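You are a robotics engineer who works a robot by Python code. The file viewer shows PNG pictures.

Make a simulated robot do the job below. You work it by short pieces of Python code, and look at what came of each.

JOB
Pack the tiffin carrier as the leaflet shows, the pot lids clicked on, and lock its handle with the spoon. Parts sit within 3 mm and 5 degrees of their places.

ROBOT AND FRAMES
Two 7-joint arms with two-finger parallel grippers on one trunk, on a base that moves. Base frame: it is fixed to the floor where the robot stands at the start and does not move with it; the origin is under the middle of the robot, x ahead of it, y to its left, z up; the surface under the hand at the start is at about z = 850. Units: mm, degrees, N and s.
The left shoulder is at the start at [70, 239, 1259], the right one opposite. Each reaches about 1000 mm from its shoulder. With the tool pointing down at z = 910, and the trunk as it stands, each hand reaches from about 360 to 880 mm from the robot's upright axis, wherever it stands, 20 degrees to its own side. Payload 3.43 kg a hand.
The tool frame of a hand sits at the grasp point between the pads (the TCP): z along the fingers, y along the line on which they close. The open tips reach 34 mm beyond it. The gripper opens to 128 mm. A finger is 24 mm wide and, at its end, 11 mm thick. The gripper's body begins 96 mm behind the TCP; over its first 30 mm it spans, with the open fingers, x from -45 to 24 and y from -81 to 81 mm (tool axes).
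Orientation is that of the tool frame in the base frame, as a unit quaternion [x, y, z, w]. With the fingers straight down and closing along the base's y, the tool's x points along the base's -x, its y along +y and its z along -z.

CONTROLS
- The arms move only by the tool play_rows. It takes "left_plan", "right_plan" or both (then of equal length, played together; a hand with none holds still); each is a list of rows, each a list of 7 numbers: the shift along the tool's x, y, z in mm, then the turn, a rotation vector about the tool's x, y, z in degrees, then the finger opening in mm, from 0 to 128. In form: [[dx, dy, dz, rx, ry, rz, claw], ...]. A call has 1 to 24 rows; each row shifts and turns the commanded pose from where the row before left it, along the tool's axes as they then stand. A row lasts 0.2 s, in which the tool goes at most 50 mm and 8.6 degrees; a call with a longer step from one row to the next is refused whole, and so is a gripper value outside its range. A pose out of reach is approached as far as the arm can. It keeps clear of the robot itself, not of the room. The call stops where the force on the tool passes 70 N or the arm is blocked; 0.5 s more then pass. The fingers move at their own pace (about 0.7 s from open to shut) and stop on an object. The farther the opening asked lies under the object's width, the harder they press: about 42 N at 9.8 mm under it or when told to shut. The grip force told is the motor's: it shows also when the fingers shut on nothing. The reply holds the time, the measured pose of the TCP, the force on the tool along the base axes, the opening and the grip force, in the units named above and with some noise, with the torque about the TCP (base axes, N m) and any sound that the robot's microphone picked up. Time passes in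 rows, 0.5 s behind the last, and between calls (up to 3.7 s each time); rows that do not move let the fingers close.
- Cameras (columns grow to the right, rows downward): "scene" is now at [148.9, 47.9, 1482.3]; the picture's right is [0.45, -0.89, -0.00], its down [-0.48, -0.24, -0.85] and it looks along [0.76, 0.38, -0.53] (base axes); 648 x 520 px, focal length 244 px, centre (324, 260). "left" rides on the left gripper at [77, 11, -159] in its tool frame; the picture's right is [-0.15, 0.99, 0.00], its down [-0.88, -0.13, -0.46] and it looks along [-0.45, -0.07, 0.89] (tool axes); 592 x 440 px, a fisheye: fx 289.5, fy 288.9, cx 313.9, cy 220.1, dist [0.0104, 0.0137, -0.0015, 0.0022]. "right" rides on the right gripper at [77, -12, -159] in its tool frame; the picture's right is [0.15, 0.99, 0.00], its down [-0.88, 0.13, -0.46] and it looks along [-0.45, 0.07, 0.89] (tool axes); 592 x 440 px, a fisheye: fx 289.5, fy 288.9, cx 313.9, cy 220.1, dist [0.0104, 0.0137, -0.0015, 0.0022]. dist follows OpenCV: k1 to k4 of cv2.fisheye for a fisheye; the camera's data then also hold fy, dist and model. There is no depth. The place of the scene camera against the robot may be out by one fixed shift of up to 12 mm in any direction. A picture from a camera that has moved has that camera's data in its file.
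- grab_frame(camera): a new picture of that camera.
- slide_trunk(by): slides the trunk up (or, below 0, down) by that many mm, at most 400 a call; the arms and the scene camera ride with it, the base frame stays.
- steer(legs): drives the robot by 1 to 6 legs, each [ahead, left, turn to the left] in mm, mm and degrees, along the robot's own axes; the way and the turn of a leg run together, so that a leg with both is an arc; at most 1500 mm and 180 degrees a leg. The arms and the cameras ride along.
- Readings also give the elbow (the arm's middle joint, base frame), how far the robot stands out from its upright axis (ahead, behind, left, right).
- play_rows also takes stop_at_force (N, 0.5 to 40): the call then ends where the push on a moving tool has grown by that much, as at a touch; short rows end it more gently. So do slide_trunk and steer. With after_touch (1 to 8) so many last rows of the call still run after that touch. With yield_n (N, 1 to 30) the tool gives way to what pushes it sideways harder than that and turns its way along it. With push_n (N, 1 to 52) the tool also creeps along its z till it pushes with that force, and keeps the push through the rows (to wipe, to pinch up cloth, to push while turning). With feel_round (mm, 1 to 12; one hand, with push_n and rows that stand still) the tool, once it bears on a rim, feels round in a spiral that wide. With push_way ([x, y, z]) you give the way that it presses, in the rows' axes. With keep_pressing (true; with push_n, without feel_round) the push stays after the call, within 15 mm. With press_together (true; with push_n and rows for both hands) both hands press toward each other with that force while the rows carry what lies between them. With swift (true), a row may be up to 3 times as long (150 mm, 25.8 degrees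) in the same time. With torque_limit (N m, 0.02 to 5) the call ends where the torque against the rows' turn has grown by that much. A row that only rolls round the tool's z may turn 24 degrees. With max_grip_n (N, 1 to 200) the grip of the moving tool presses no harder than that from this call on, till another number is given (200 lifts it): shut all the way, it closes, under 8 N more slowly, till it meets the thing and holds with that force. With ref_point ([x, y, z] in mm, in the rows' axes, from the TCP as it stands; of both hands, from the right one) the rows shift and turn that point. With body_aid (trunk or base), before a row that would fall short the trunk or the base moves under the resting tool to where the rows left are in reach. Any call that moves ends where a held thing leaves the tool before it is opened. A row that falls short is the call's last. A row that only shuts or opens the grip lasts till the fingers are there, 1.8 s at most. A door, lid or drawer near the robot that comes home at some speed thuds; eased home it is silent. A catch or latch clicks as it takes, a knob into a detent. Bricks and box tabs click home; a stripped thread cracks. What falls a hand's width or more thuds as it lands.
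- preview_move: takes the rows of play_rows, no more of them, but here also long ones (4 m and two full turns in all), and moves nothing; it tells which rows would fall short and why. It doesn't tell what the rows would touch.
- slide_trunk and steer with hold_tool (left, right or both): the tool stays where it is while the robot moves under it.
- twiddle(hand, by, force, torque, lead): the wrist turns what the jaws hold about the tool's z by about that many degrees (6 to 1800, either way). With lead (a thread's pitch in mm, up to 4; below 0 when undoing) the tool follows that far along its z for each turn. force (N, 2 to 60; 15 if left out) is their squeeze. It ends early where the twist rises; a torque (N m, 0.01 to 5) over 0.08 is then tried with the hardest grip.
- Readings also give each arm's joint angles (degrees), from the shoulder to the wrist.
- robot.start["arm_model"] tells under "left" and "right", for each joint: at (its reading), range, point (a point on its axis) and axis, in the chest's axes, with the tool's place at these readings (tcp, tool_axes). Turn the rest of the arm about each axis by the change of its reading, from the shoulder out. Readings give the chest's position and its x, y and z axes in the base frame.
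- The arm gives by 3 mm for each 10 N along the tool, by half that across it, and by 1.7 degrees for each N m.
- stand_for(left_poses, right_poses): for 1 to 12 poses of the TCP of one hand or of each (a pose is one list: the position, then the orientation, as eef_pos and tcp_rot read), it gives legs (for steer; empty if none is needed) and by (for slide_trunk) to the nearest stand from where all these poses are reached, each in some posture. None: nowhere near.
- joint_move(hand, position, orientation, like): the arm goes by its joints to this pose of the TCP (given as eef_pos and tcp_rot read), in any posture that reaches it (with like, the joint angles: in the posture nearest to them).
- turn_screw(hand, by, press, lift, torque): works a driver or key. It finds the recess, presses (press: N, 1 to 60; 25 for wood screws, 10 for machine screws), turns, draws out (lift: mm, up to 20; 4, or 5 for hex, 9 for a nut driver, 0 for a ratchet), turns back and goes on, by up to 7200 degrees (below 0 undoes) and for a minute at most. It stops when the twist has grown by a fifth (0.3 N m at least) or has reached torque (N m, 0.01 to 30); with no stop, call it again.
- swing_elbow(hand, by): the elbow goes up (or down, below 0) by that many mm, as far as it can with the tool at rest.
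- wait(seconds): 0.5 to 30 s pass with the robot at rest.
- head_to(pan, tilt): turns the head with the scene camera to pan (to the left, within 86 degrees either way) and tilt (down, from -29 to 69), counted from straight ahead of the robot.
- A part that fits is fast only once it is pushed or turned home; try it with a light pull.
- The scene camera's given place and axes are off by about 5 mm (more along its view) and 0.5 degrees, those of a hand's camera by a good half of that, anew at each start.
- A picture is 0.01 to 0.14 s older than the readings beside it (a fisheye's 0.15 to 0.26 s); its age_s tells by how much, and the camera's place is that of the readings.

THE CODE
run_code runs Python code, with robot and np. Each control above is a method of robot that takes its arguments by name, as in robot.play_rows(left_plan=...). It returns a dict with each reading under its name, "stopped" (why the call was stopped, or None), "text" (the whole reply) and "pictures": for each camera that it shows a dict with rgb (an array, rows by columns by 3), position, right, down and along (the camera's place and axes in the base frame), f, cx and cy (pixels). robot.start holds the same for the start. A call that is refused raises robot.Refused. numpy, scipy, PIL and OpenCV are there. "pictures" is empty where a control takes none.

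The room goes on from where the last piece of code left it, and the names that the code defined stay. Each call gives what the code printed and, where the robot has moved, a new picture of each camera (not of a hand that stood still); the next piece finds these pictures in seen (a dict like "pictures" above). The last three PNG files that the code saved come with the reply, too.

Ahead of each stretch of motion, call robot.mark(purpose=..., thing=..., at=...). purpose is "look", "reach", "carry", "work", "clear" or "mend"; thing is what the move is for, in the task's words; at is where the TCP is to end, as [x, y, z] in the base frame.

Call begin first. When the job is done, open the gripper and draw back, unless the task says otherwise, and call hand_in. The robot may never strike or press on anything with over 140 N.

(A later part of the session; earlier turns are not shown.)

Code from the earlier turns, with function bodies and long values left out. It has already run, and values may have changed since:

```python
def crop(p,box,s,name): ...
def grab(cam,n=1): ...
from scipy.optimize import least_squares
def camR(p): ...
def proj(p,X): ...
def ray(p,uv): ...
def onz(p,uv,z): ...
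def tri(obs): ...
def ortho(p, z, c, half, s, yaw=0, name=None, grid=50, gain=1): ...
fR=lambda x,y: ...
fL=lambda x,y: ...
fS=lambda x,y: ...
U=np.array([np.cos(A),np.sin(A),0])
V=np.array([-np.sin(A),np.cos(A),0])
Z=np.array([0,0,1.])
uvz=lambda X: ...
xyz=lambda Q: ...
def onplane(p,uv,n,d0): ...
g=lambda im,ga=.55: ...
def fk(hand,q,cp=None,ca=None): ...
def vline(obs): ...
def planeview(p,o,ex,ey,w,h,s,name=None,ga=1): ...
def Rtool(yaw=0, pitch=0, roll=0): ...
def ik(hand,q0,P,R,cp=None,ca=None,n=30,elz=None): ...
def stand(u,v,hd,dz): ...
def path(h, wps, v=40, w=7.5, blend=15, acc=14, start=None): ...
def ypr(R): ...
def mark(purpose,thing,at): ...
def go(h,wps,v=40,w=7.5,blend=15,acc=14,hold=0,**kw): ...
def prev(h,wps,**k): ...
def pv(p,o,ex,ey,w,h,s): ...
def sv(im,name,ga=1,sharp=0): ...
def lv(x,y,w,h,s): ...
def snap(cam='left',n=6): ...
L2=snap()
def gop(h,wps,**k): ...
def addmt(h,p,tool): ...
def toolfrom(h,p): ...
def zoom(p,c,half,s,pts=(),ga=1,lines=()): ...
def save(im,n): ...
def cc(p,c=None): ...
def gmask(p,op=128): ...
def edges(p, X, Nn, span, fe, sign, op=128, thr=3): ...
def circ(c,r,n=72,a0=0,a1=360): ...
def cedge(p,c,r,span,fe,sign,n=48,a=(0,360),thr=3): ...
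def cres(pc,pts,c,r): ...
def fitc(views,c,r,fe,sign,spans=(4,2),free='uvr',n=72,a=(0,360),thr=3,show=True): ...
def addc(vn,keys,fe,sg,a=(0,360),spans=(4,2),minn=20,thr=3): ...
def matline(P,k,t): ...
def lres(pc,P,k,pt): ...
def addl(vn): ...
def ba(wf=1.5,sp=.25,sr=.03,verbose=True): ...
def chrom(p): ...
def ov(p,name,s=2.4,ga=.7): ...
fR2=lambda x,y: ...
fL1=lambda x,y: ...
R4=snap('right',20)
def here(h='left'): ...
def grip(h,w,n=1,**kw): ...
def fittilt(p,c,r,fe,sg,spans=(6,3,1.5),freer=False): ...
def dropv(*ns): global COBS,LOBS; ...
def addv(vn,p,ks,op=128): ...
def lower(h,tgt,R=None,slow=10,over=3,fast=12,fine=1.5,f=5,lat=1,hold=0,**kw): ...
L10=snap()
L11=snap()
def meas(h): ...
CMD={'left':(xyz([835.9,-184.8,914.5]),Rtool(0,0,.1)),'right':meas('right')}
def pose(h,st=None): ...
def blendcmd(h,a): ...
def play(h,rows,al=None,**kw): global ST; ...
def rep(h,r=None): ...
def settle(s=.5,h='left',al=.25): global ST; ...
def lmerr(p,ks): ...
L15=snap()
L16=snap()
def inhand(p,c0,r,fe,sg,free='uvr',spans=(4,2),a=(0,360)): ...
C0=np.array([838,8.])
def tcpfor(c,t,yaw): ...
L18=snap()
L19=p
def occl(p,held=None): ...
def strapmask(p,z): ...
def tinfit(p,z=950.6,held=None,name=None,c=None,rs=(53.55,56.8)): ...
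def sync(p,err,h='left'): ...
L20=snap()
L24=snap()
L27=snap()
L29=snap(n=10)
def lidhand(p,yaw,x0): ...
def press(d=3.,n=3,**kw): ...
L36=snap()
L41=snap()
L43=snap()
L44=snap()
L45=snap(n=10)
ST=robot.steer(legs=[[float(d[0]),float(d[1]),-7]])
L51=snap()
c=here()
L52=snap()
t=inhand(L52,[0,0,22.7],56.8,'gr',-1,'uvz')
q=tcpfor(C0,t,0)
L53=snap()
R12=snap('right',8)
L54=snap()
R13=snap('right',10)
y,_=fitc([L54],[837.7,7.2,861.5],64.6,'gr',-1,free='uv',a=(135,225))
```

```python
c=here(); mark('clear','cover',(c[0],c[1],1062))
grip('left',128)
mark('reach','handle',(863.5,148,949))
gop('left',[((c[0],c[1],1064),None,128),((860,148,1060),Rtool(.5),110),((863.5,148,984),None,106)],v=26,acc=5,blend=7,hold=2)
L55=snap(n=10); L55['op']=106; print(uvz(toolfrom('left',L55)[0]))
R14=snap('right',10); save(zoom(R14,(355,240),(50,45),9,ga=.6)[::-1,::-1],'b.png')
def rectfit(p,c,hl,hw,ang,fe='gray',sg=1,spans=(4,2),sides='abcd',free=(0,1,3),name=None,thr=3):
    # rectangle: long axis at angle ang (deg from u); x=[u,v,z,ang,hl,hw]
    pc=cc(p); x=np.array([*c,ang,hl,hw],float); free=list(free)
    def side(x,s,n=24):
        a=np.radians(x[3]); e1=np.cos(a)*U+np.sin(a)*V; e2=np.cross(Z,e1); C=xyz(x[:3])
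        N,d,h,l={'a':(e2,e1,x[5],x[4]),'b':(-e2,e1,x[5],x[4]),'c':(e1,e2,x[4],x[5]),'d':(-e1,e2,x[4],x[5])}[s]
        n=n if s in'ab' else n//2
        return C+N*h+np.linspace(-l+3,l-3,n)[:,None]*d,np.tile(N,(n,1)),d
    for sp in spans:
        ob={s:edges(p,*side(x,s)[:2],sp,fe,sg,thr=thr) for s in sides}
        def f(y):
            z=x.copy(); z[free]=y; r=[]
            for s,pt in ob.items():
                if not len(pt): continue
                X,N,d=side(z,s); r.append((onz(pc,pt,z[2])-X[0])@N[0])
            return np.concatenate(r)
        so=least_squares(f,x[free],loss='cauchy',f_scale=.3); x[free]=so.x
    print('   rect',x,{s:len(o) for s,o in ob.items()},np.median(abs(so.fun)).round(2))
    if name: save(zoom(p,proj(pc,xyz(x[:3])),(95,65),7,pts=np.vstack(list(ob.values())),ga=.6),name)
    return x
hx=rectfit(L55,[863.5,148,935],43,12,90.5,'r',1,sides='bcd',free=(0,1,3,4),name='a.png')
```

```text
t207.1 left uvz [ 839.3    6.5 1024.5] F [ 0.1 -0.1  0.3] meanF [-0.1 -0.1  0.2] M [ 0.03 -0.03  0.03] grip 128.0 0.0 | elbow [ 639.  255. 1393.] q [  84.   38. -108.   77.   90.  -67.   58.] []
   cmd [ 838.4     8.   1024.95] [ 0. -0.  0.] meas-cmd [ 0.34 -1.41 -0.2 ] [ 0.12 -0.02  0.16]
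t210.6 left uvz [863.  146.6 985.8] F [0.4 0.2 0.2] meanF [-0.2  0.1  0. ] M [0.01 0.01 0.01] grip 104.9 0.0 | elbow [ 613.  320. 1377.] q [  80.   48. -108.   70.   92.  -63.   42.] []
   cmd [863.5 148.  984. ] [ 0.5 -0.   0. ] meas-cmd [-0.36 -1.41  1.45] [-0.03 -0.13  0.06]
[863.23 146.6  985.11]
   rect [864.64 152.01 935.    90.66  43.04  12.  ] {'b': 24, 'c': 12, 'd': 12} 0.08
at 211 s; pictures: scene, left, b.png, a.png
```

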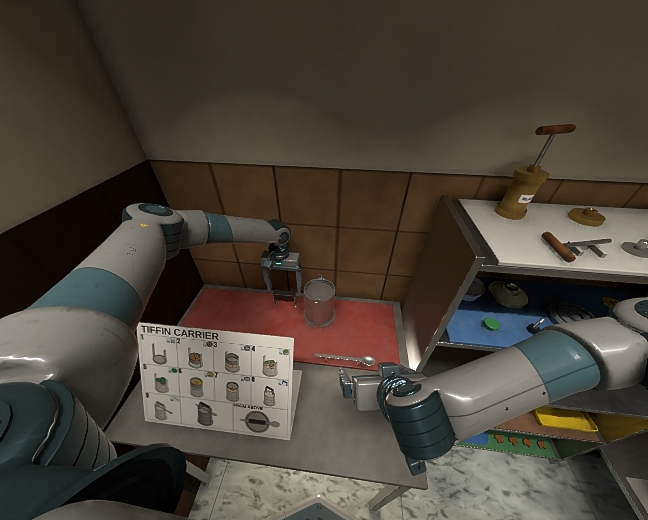

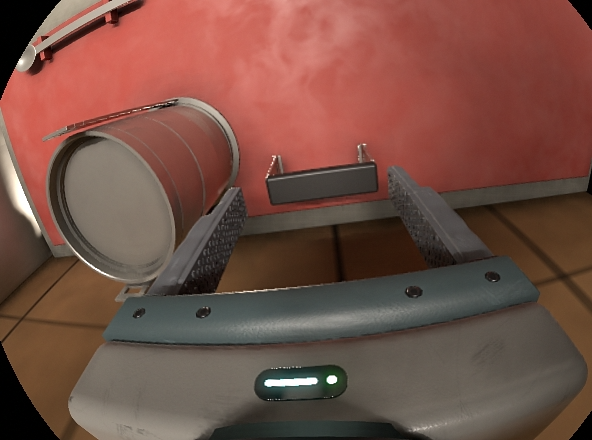

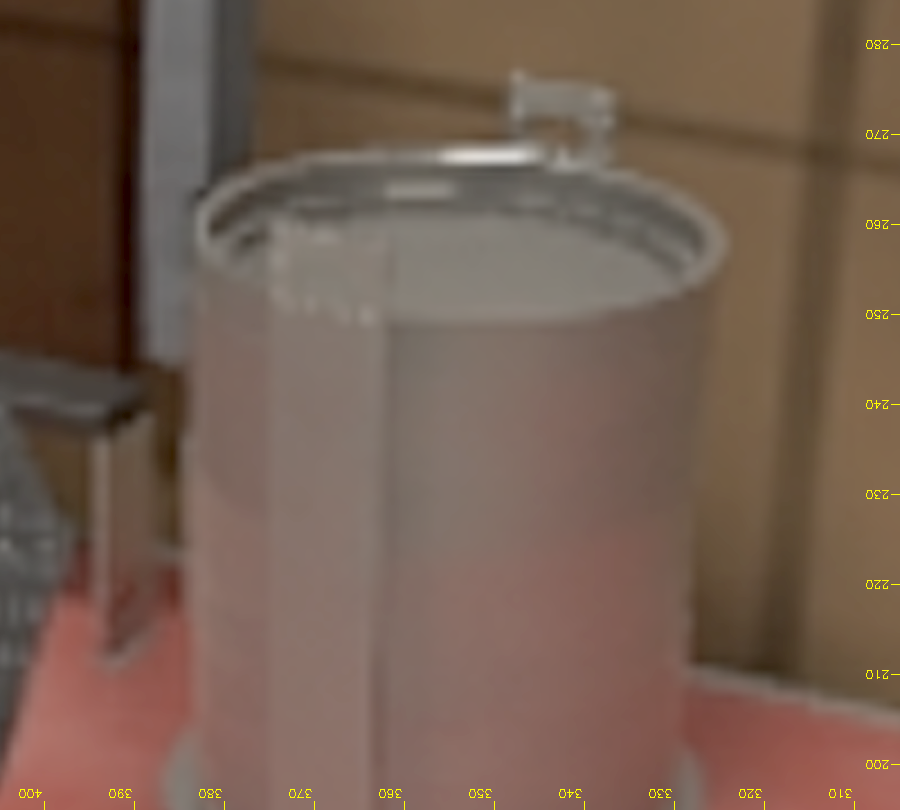

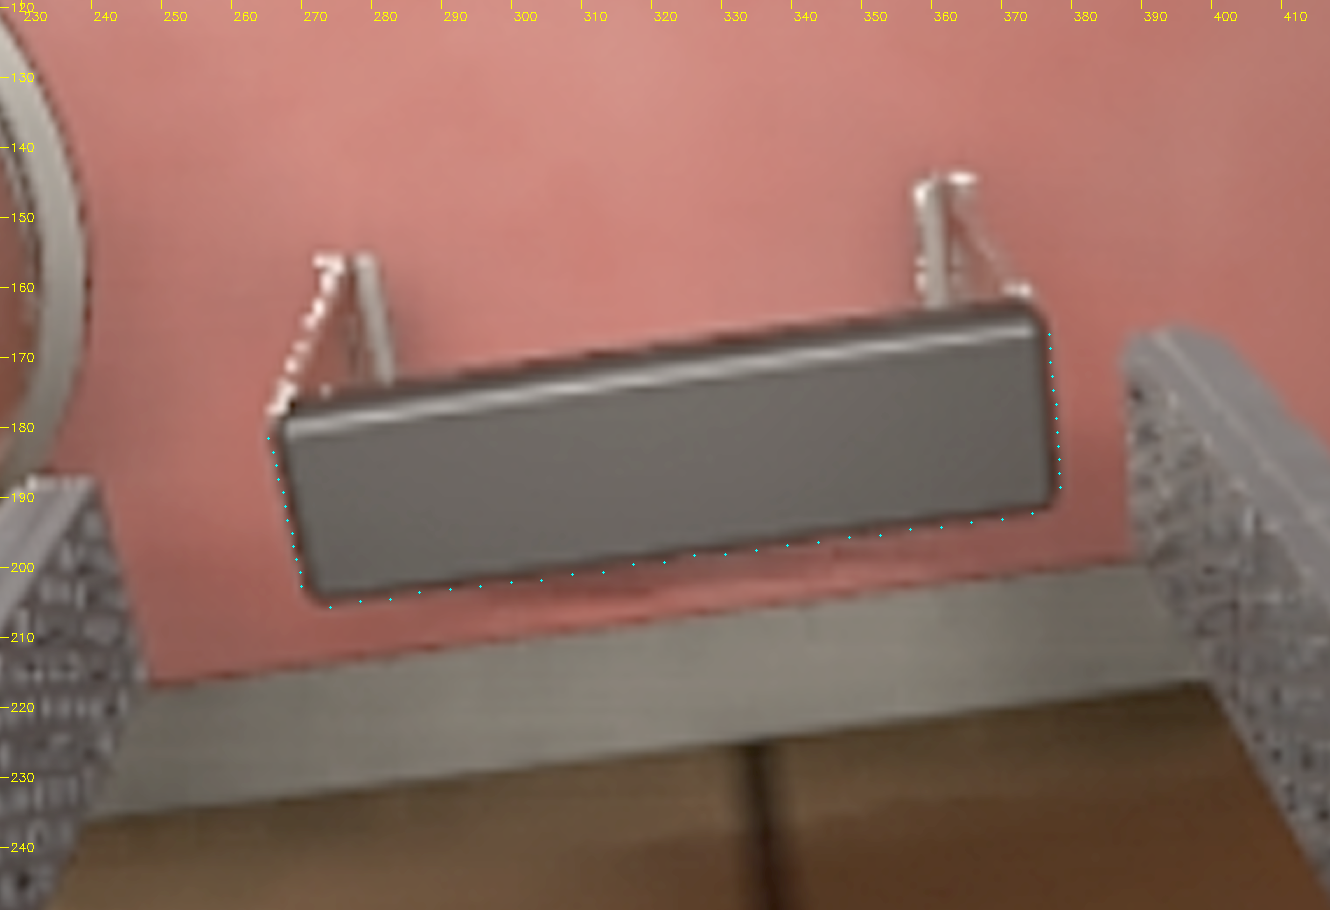

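```python
y,_=fitc([L55],[837.7,7.2,861.5],64.6,'gr',-1,free='uv',a=(70,160))
print(uvz(onz(cc(L55),[(272,156),(366,144)],864)))
gop('left',[((864.5,151.3,972),Rtool(.6),None),((864.5,151.3,948),None,None)],v=8,acc=4,blend=3,hold=1)
L56=snap(); L56['op']=106; hx=rectfit(L56,[864.5,151,935],43,12,90.5,'r',1,sides='bcd',free=(0,1,3,4),name='a.png'); P_,R_=toolfrom('left',L56); print(hx[:3]-uvz(P_),ypr(R_))
```

```text
fit [837.92   6.95 861.5   64.6 ] n 72 mad px 0.07
[[853.22 104.37 864.  ]
 [853.09 198.37 864.  ]]
t212.4 left uvz [865.1 150.3 948. ] F [-1.6 -0.7 -0.1] meanF None M [-0.    0.03 -0.02] grip 104.9 0.0 | elbow [ 612.  309. 1351.] q [  76.   46. -107.   66.   92.  -60.   40.] []
   cmd [864.5 151.3 948. ] [ 0.6 -0.   0. ] meas-cmd [-0.35 -1.41 -0.75] [-0.13 -0.13  0.08]
   rect [861.08 151.12 935.    90.65  41.84  12.  ] {'b': 24, 'c': 12, 'd': 12} 0.11
[ -2.08   1.67 -11.49] [ 0.5  -0.16  0.04]
at 212 s; pictures: scene, left, a.png
```

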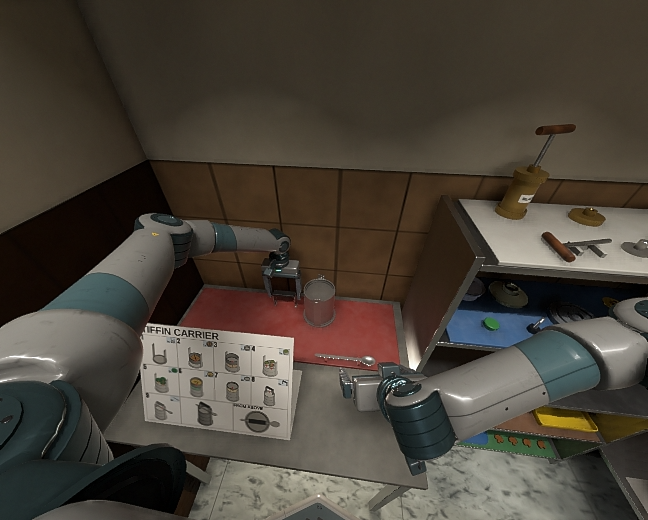

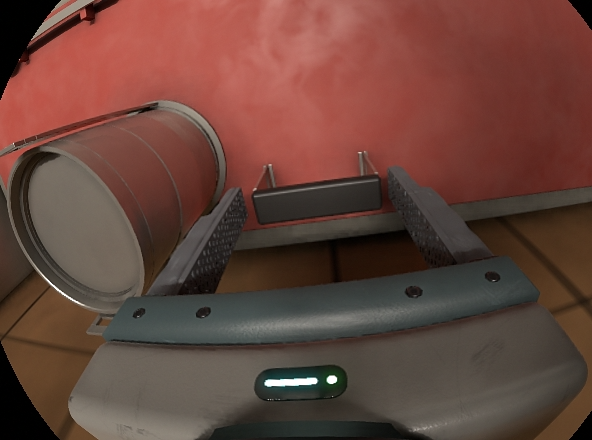

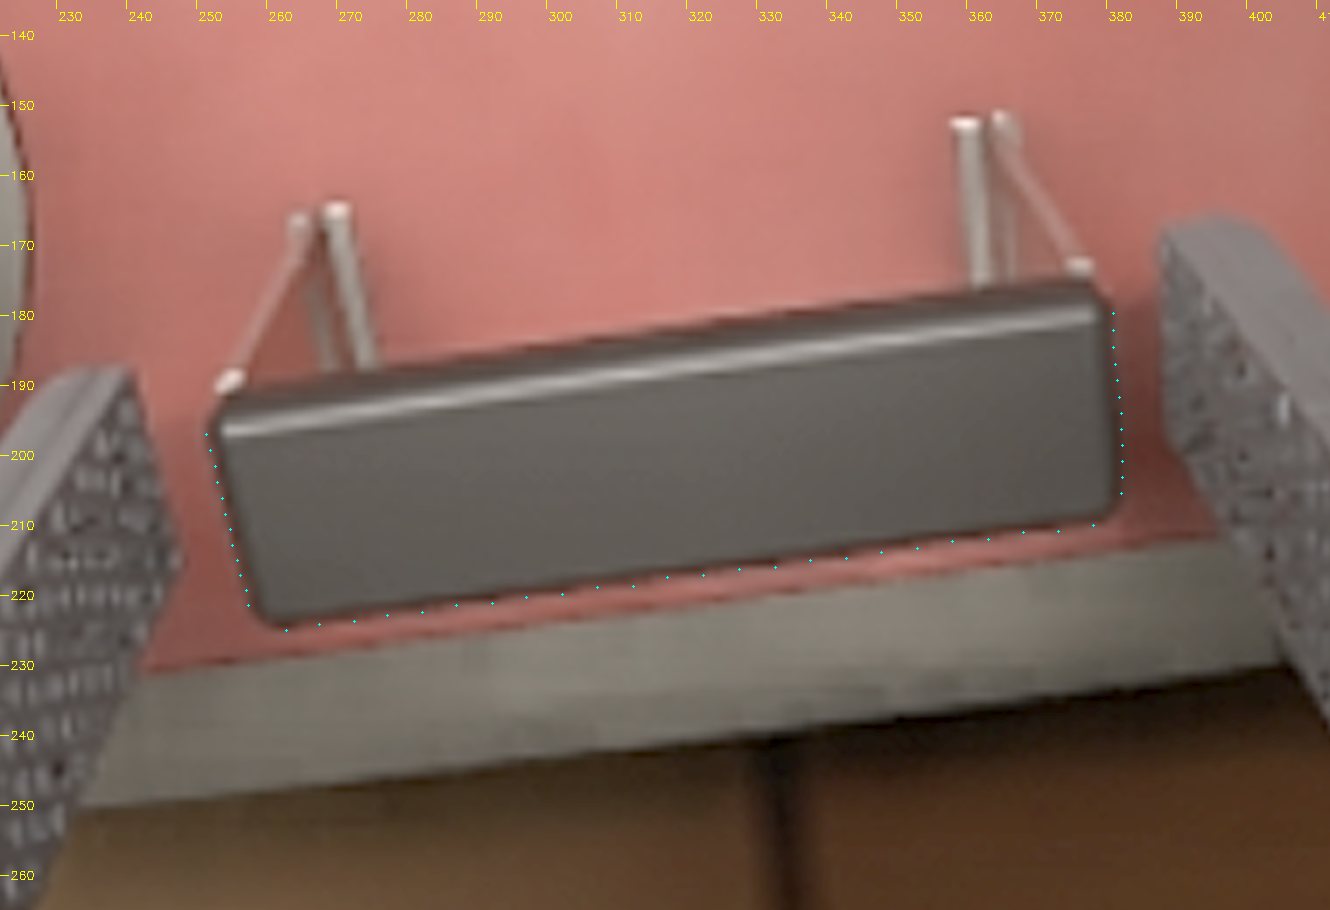

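```python
play('left',[[0,1.5,0,0,0,0,100],[0,0,0,0,0,0,100],[0,0,0,0,0,0,78],[0,0,0,0,0,0,78]],max_grip_n=20,al=0)
L57=snap(n=12); L57['op']=86; P_,R_=toolfrom('left',L57); print(uvz(P_),ypr(R_))
y,_=fitc([L57],[837.7,7.2,861.5],64.6,'gr',-1,free='uv',a=(70,160))
save(zoom(L57,(315,190),(80,50),9,ga=.6),'a.png')
```

```text
t214.1 left uvz [864.2 152.4 949. ] F [-0.5  0.8  0.9] meanF [-0.  -0.  -0.1] M [-0.04  0.02 -0.02] grip 88.0 20.4 | elbow [ 613.  313. 1356.] q [  75.   46. -107.   66.   92.  -61.   40.] []
   cmd [864.4  152.45 947.81] [ 0.57 -0.03  0.02] meas-cmd [-0.44 -0.31  0.54] [-0.15 -0.15 -0.05]
[863.69 151.92 947.7 ] [ 0.4  -0.25 -0.07]
fit [836.82   6.1  861.5   64.6 ] n 72 mad px 0.12
at 214 s; pictures: scene, left, a.png
```

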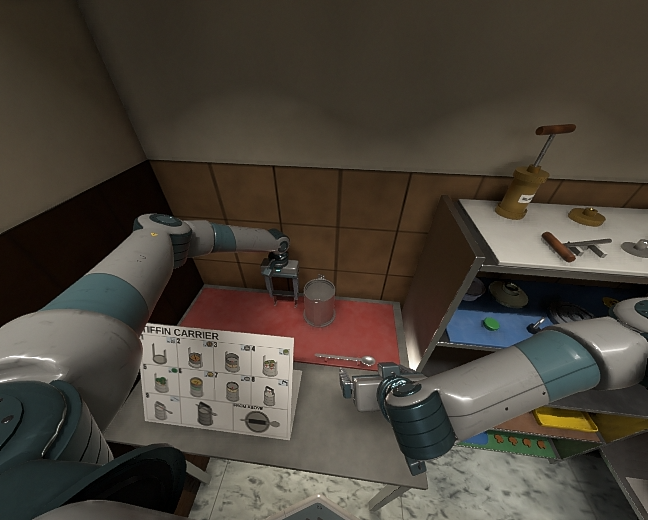

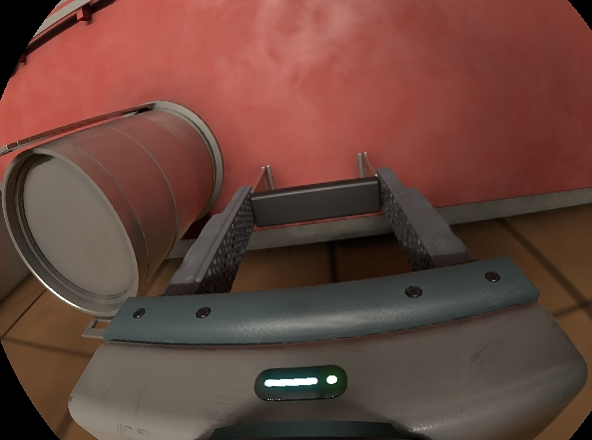

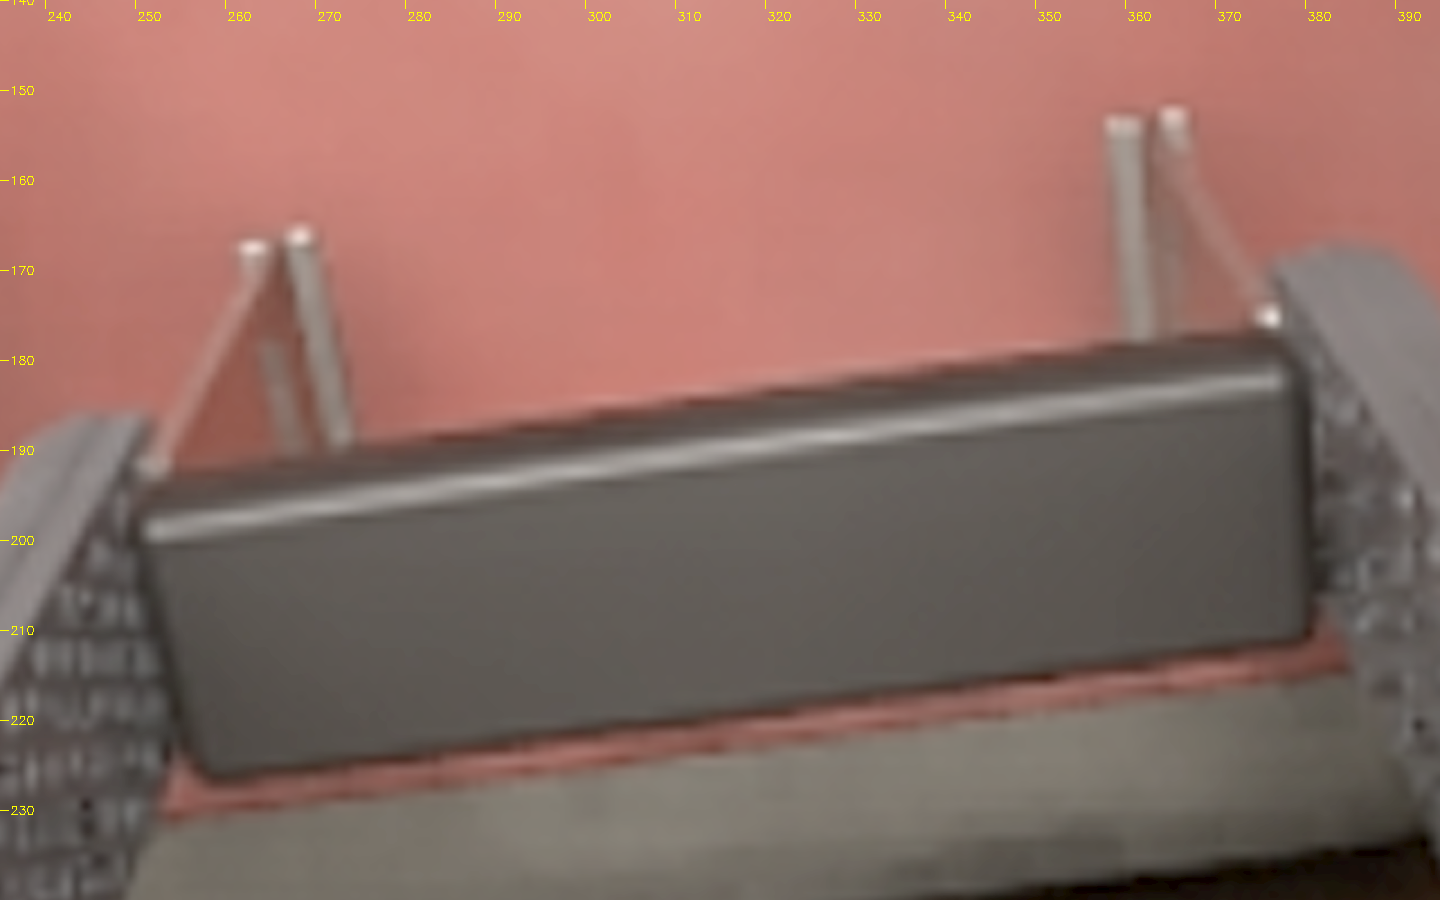

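```python
def intool(p,uv,tz):
    P_,R_=toolfrom('left',p); X=onplane(cc(p),np.array(uv,float),R_[:,2],R_[:,2]@P_+tz); return (X-P_)@R_
print('feet near',intool(L57,[(268.2,165.2),(359.8,152.8)],83))
print('leg top near',intool(L57,[(250.3,191),(377.6,174)],24))
for tz in(16,18,20): print('bar',tz,intool(L57,[(250.3,200),(380.2,183),(318,219)],tz).round(1).tolist())
# handle foot width from the straight-down views
for p in(L18,L45):
    print(uvz(toolfrom('left',p)[0]))
save(np.hstack([ortho(cc(p),865,xyz([864,110,0]),(25,25),14,11.5,grid=0,gain=1.3) for p in(L19,L43)]),'a.png')
# straps, from the views at yaw -90, drawn in their own planes
rows=[]
for p in(L20,L44,L43):
    x=tinfit(p,z=950,held=(np.array([-4,0,22]),23.7,12)); rows.append(np.hstack([np.clip(pv(cc(p),xyz([x[0]+s*60,x[1]+20,x[2]+78]),-V,-Z,40,30,12)*1.5,0,255).astype(np.uint8) for s in(-1,1)]))
save(np.vstack(rows),'b.png')
```

```text
feet near [[ 11.31 -39.85  83.  ]
 [ 11.18  40.19  83.  ]]
leg top near [[ 10.83 -43.64  24.  ]
 [ 10.81  43.74  24.  ]]
bar 16 [[7.3, -42.8, 16.0], [7.2, 43.6, 16.0], [-13.2, -0.0, 16.0]]
bar 18 [[6.6, -43.4, 18.0], [6.5, 44.0, 18.0], [-14.2, -0.2, 18.0]]
bar 20 [[5.8, -44.0, 20.0], [5.7, 44.4, 20.0], [-15.2, -0.3, 20.0]]
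[ 838.33  -10.33 1002.47]
[ 837.25  -16.31 1006.04]
   tin [838.88   7.35 949.61] n [81, 56] mad 0.31
   tin [839.77   8.77 949.95] n [84, 70] mad 0.27
   tin [839.22   8.86 949.5 ] n [77, 68] mad 0.26
at 214 s; pictures: a.png, b.png
```

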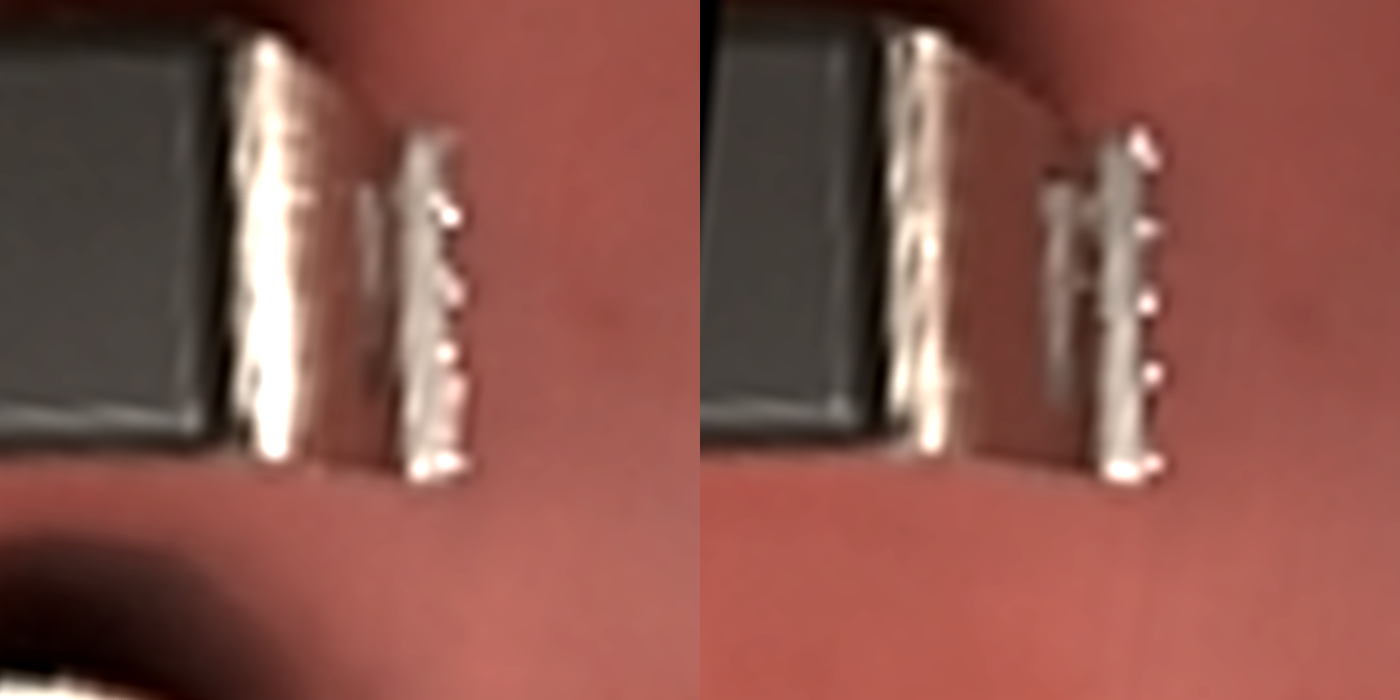

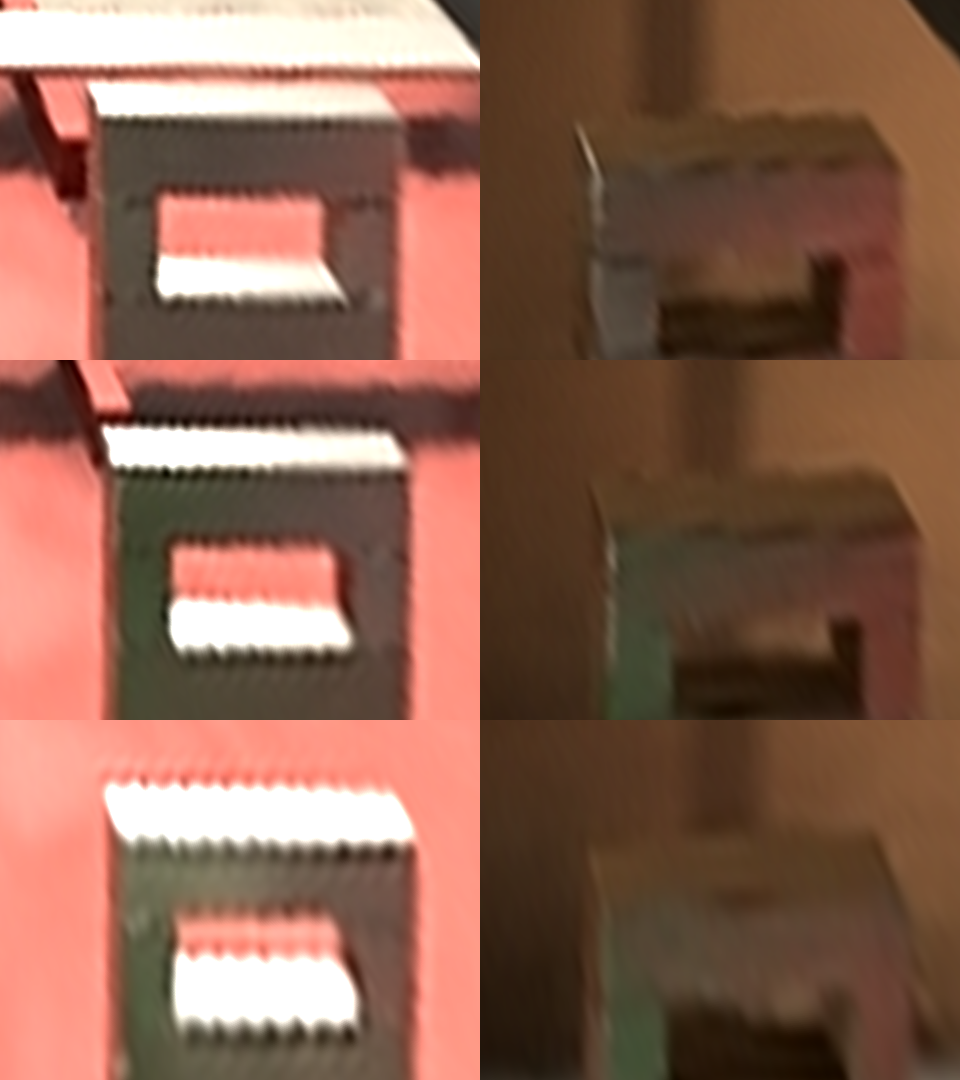

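```python
t=np.array([-1.5,.15,0]); q=tcpfor(C0,t,-90); print(q)
mark('carry','handle',(*q,1075))
gop('left',[((860,153,985),None,None),((835,135,1115),Rtool(-60),None),((838,40,1122),Rtool(-90),None),((*q,1120),None,None),((*q,1100),None,None)],v=26,w=7.5,acc=5,blend=8,hold=3)
L58=snap(n=10); L58['op']=88; P_,R_=toolfrom('left',L58); print(uvz(P_),ypr(R_))
x=tinfit(L58,z=1002,name='a.png')
```

```text
[837.85   9.5 ]
t218.9 left uvz [ 836.     7.4 1100.9] F [-0.1 -0.1  0.3] meanF [ 0.1 -0.1 -0.6] M [0.   0.   0.01] grip 88.0 20.4 | elbow [ 638.  274. 1431.] q [  89.   41. -105.   82.   91.  -74.  -30.] []
   cmd [ 837.85    9.5  1100.  ] [-90.  -0.   0.] meas-cmd [-0.79 -1.14  0.03] [0.2  0.05 0.24]
[ 838.17    9.33 1099.15] [-89.88  -0.01   0.25]
   tin [ 838.25    8.57 1003.73] n [73, 68] mad 0.32
at 219 s; pictures: scene, left, a.png
```

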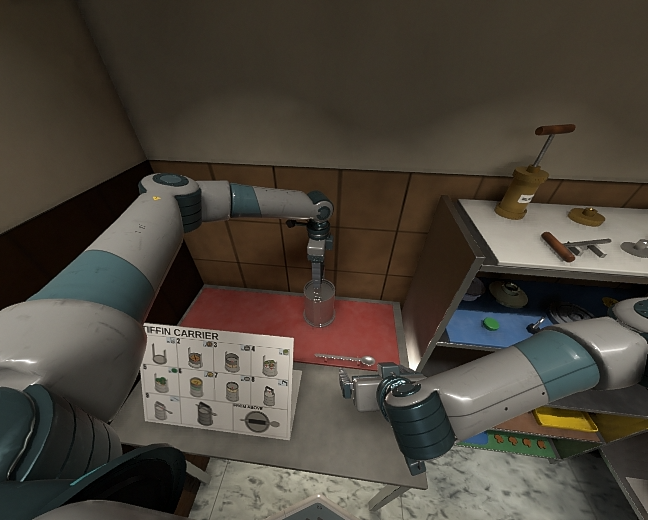

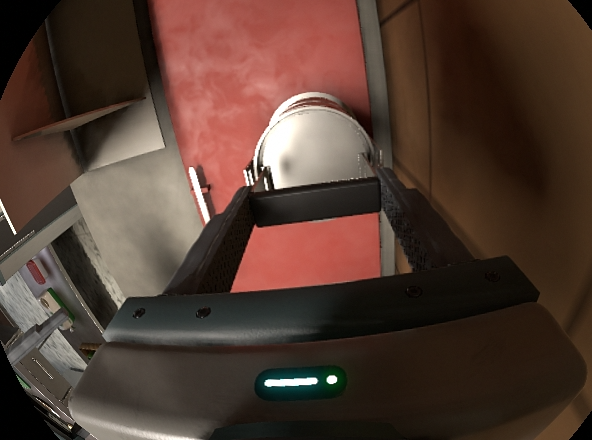

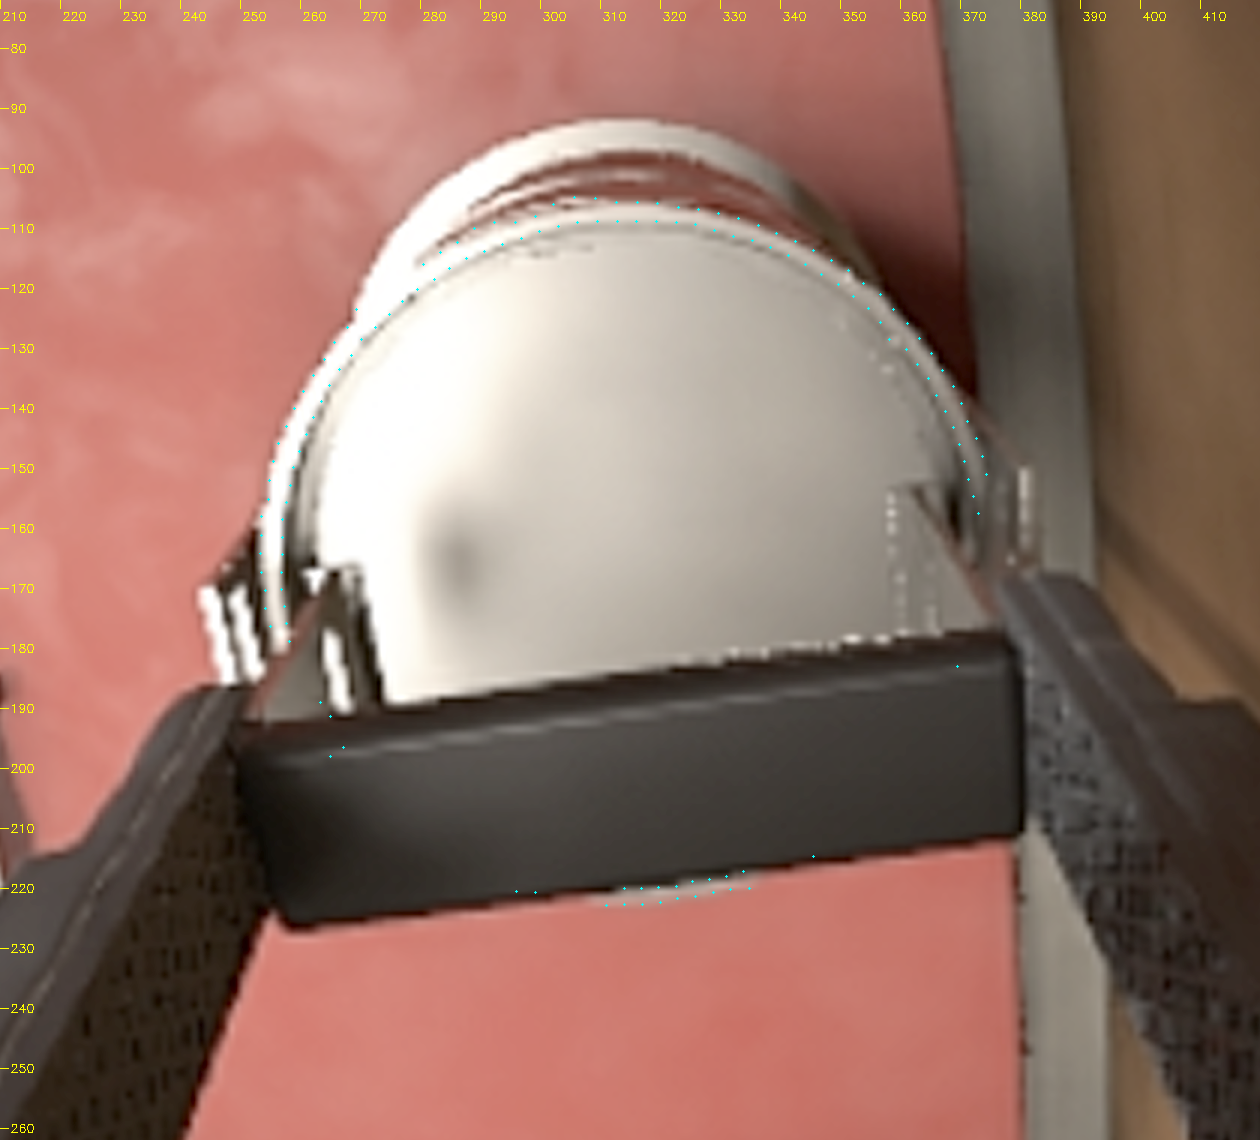

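```python
sc=uvz(onz(cc(L58),[(244.3,169.4),(380.5,149.8)],1021)); print(sc)
sync(L58,np.array([x[0]-838,.4]))
lower('left',(837.9,9.5,1075),Rtool(-90),fast=4,slow=9,over=4,fine=1.2,f=5)
L59=snap(n=10); L59['op']=88; P_,R_=toolfrom('left',L59); print(uvz(P_),ypr(R_))
x=tinfit(L59,z=1002); save(zoom(L59,(315,170),(90,70),8,ga=.9),'a.png')
R15=snap('right',10); save(zoom(R15,(355,265),(45,38),11,ga=.6)[::-1,::-1],'b.png')
```

```text
[[ 778.1    21.64 1021.  ]
 [ 896.05   22.49 1021.  ]]
   sync [ 837.92    8.93 1100.01] shift [ 0.27 -0.29  0.  ]
t222.7 left uvz [ 837.6   11.2 1075.8] F [-0.5  0.   0.6] meanF None M [-0.01  0.07  0.04] grip 88.0 20.0 | elbow [ 640.  268. 1416.] q [  87.   40. -105.   80.   90.  -72.  -31.] ["stopped in row 16 (left hand): the force on the tool changed by as much as was asked; the commanded pose now lies on the row's line, as far along as the tool got"]
   cmd [ 837.9     9.5  1075.73] [-90.  -0.   0.] meas-cmd [0.46 1.15 0.01] [ 0.1  -0.01  0.03]
[ 839.17   10.06 1075.68] [-89.91  -0.02   0.06]
   tin [ 838.61    7.7  1003.19] n [84, 81] mad 0.19
at 223 s; pictures: scene, left, a.png, b.png
```

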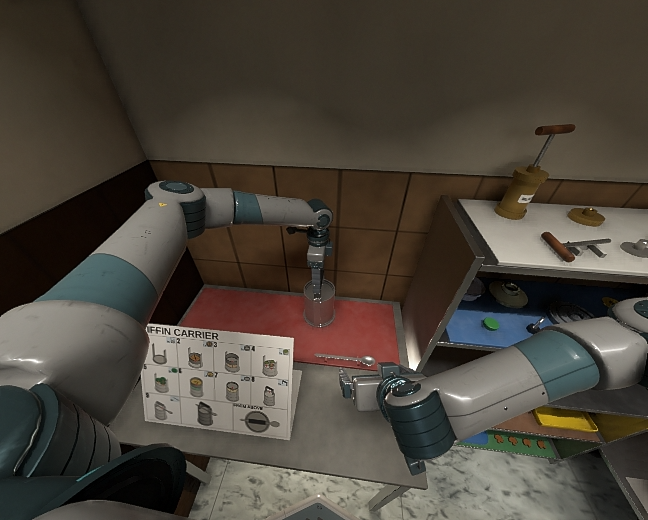

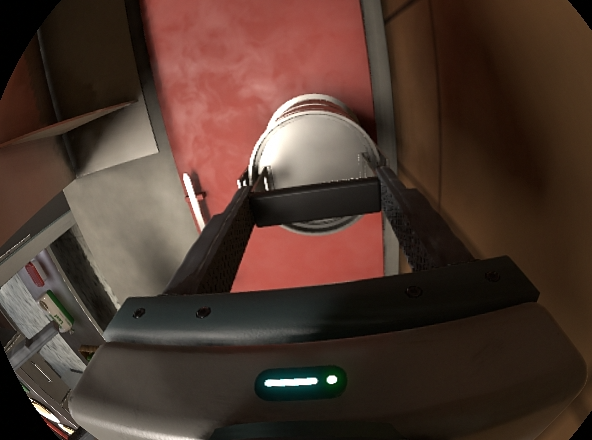

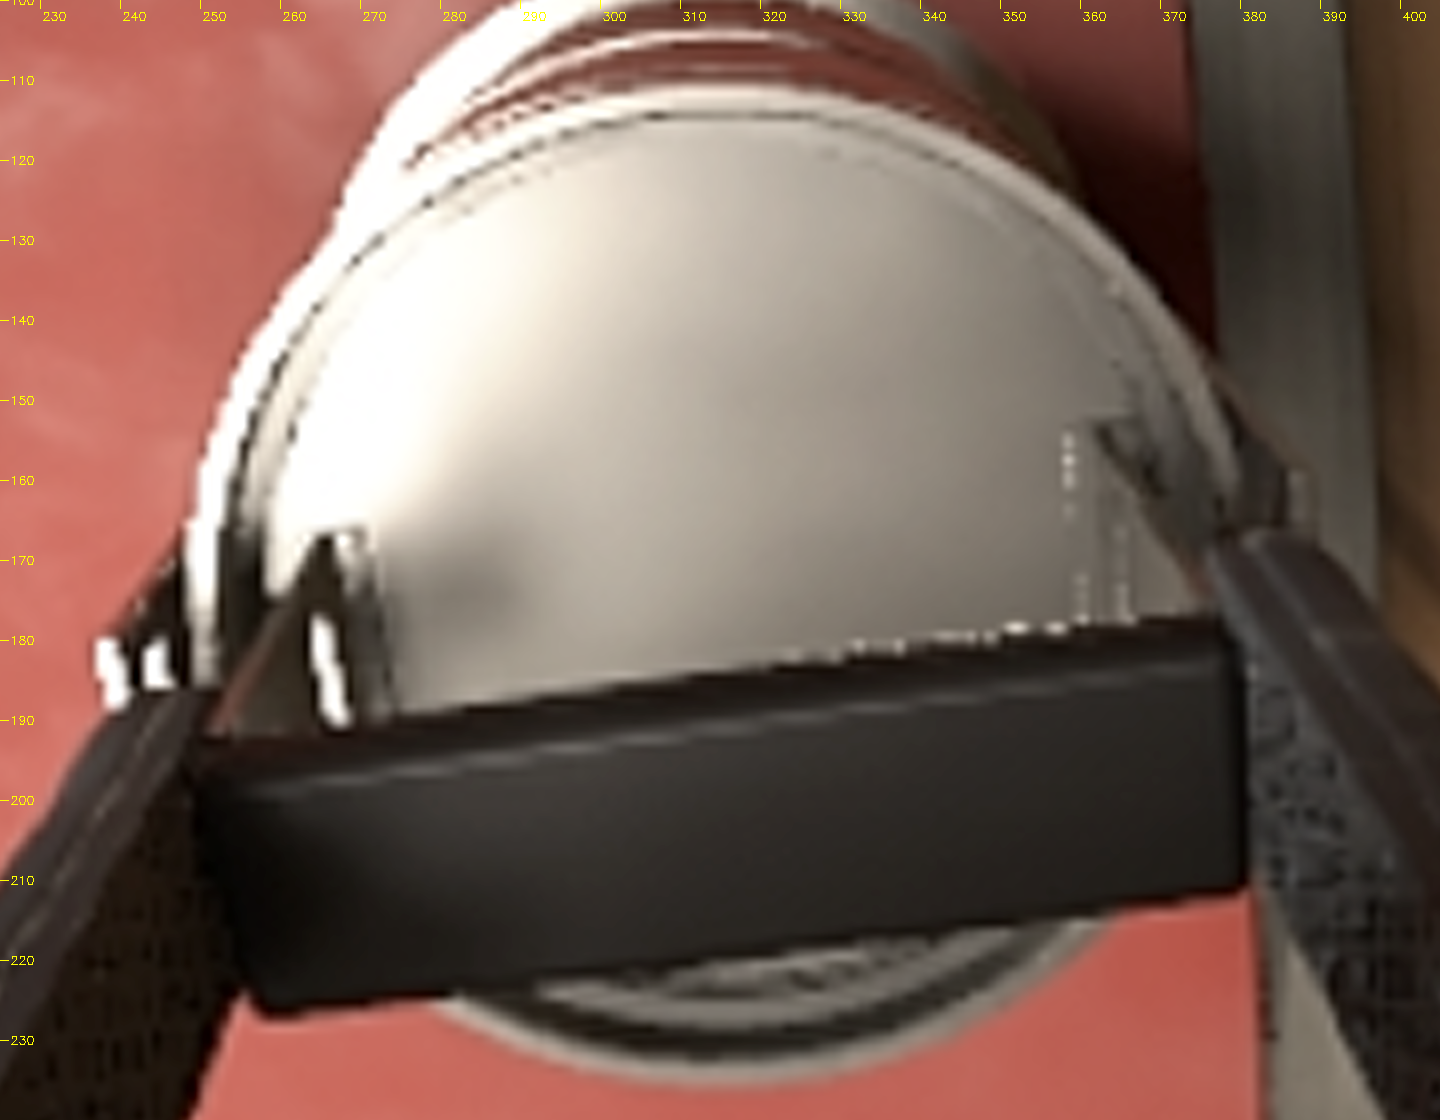

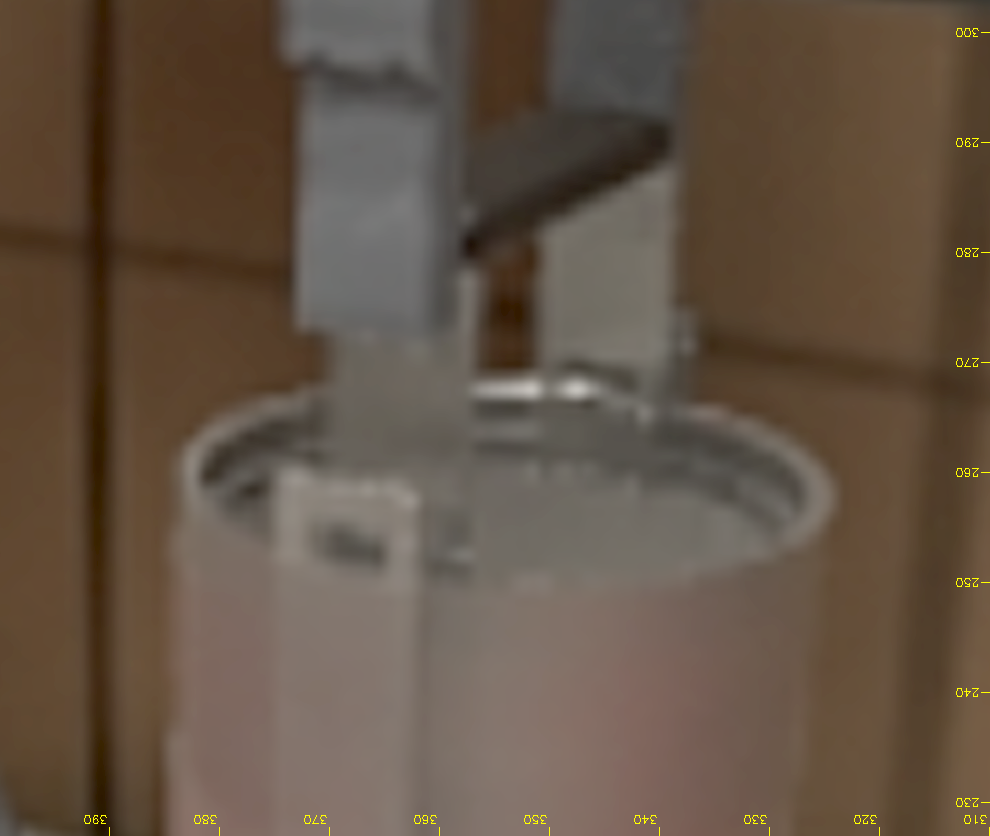

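```python
print('strap tops',uvz(onz(cc(L59),[(238.2,179.8),(387.5,158.6)],1021.5)))
print('slot sills',uvz(onz(cc(L59),[(244.3,180.4),(264.7,177.2),(364.8,165)],1006)))
print('feet',uvz(onz(cc(L59),[(268.2,165.6),(359.8,153)],992.5)))
# spoon pose from earlier views
for p in(L16,L36,L41):
    print(uvz(toolfrom('left',p)[0]))
save(np.vstack([np.hstack([ortho(cc(p),z,xyz([660,-100,0]),(120,25),3.3,11.5,grid=0) for z in(875,881)]) for p in(L16,L36,L41,L11,L2,R4,R13)]),'a.png')
```

```text
strap tops [[ 779.     21.11 1021.5 ]
 [ 897.06   21.96 1021.5 ]]
slot sills [[ 779.06   15.03 1006.  ]
 [ 797.13   15.01 1006.  ]
 [ 881.01   13.97 1006.  ]]
feet [[799.28  20.93 992.5 ]
 [879.43  21.09 992.5 ]]
[ 726.46 -225.83  937.16]
[731.53 -95.85 918.14]
[ 730.21 -164.82  919.71]
at 223 s; pictures: a.png
```

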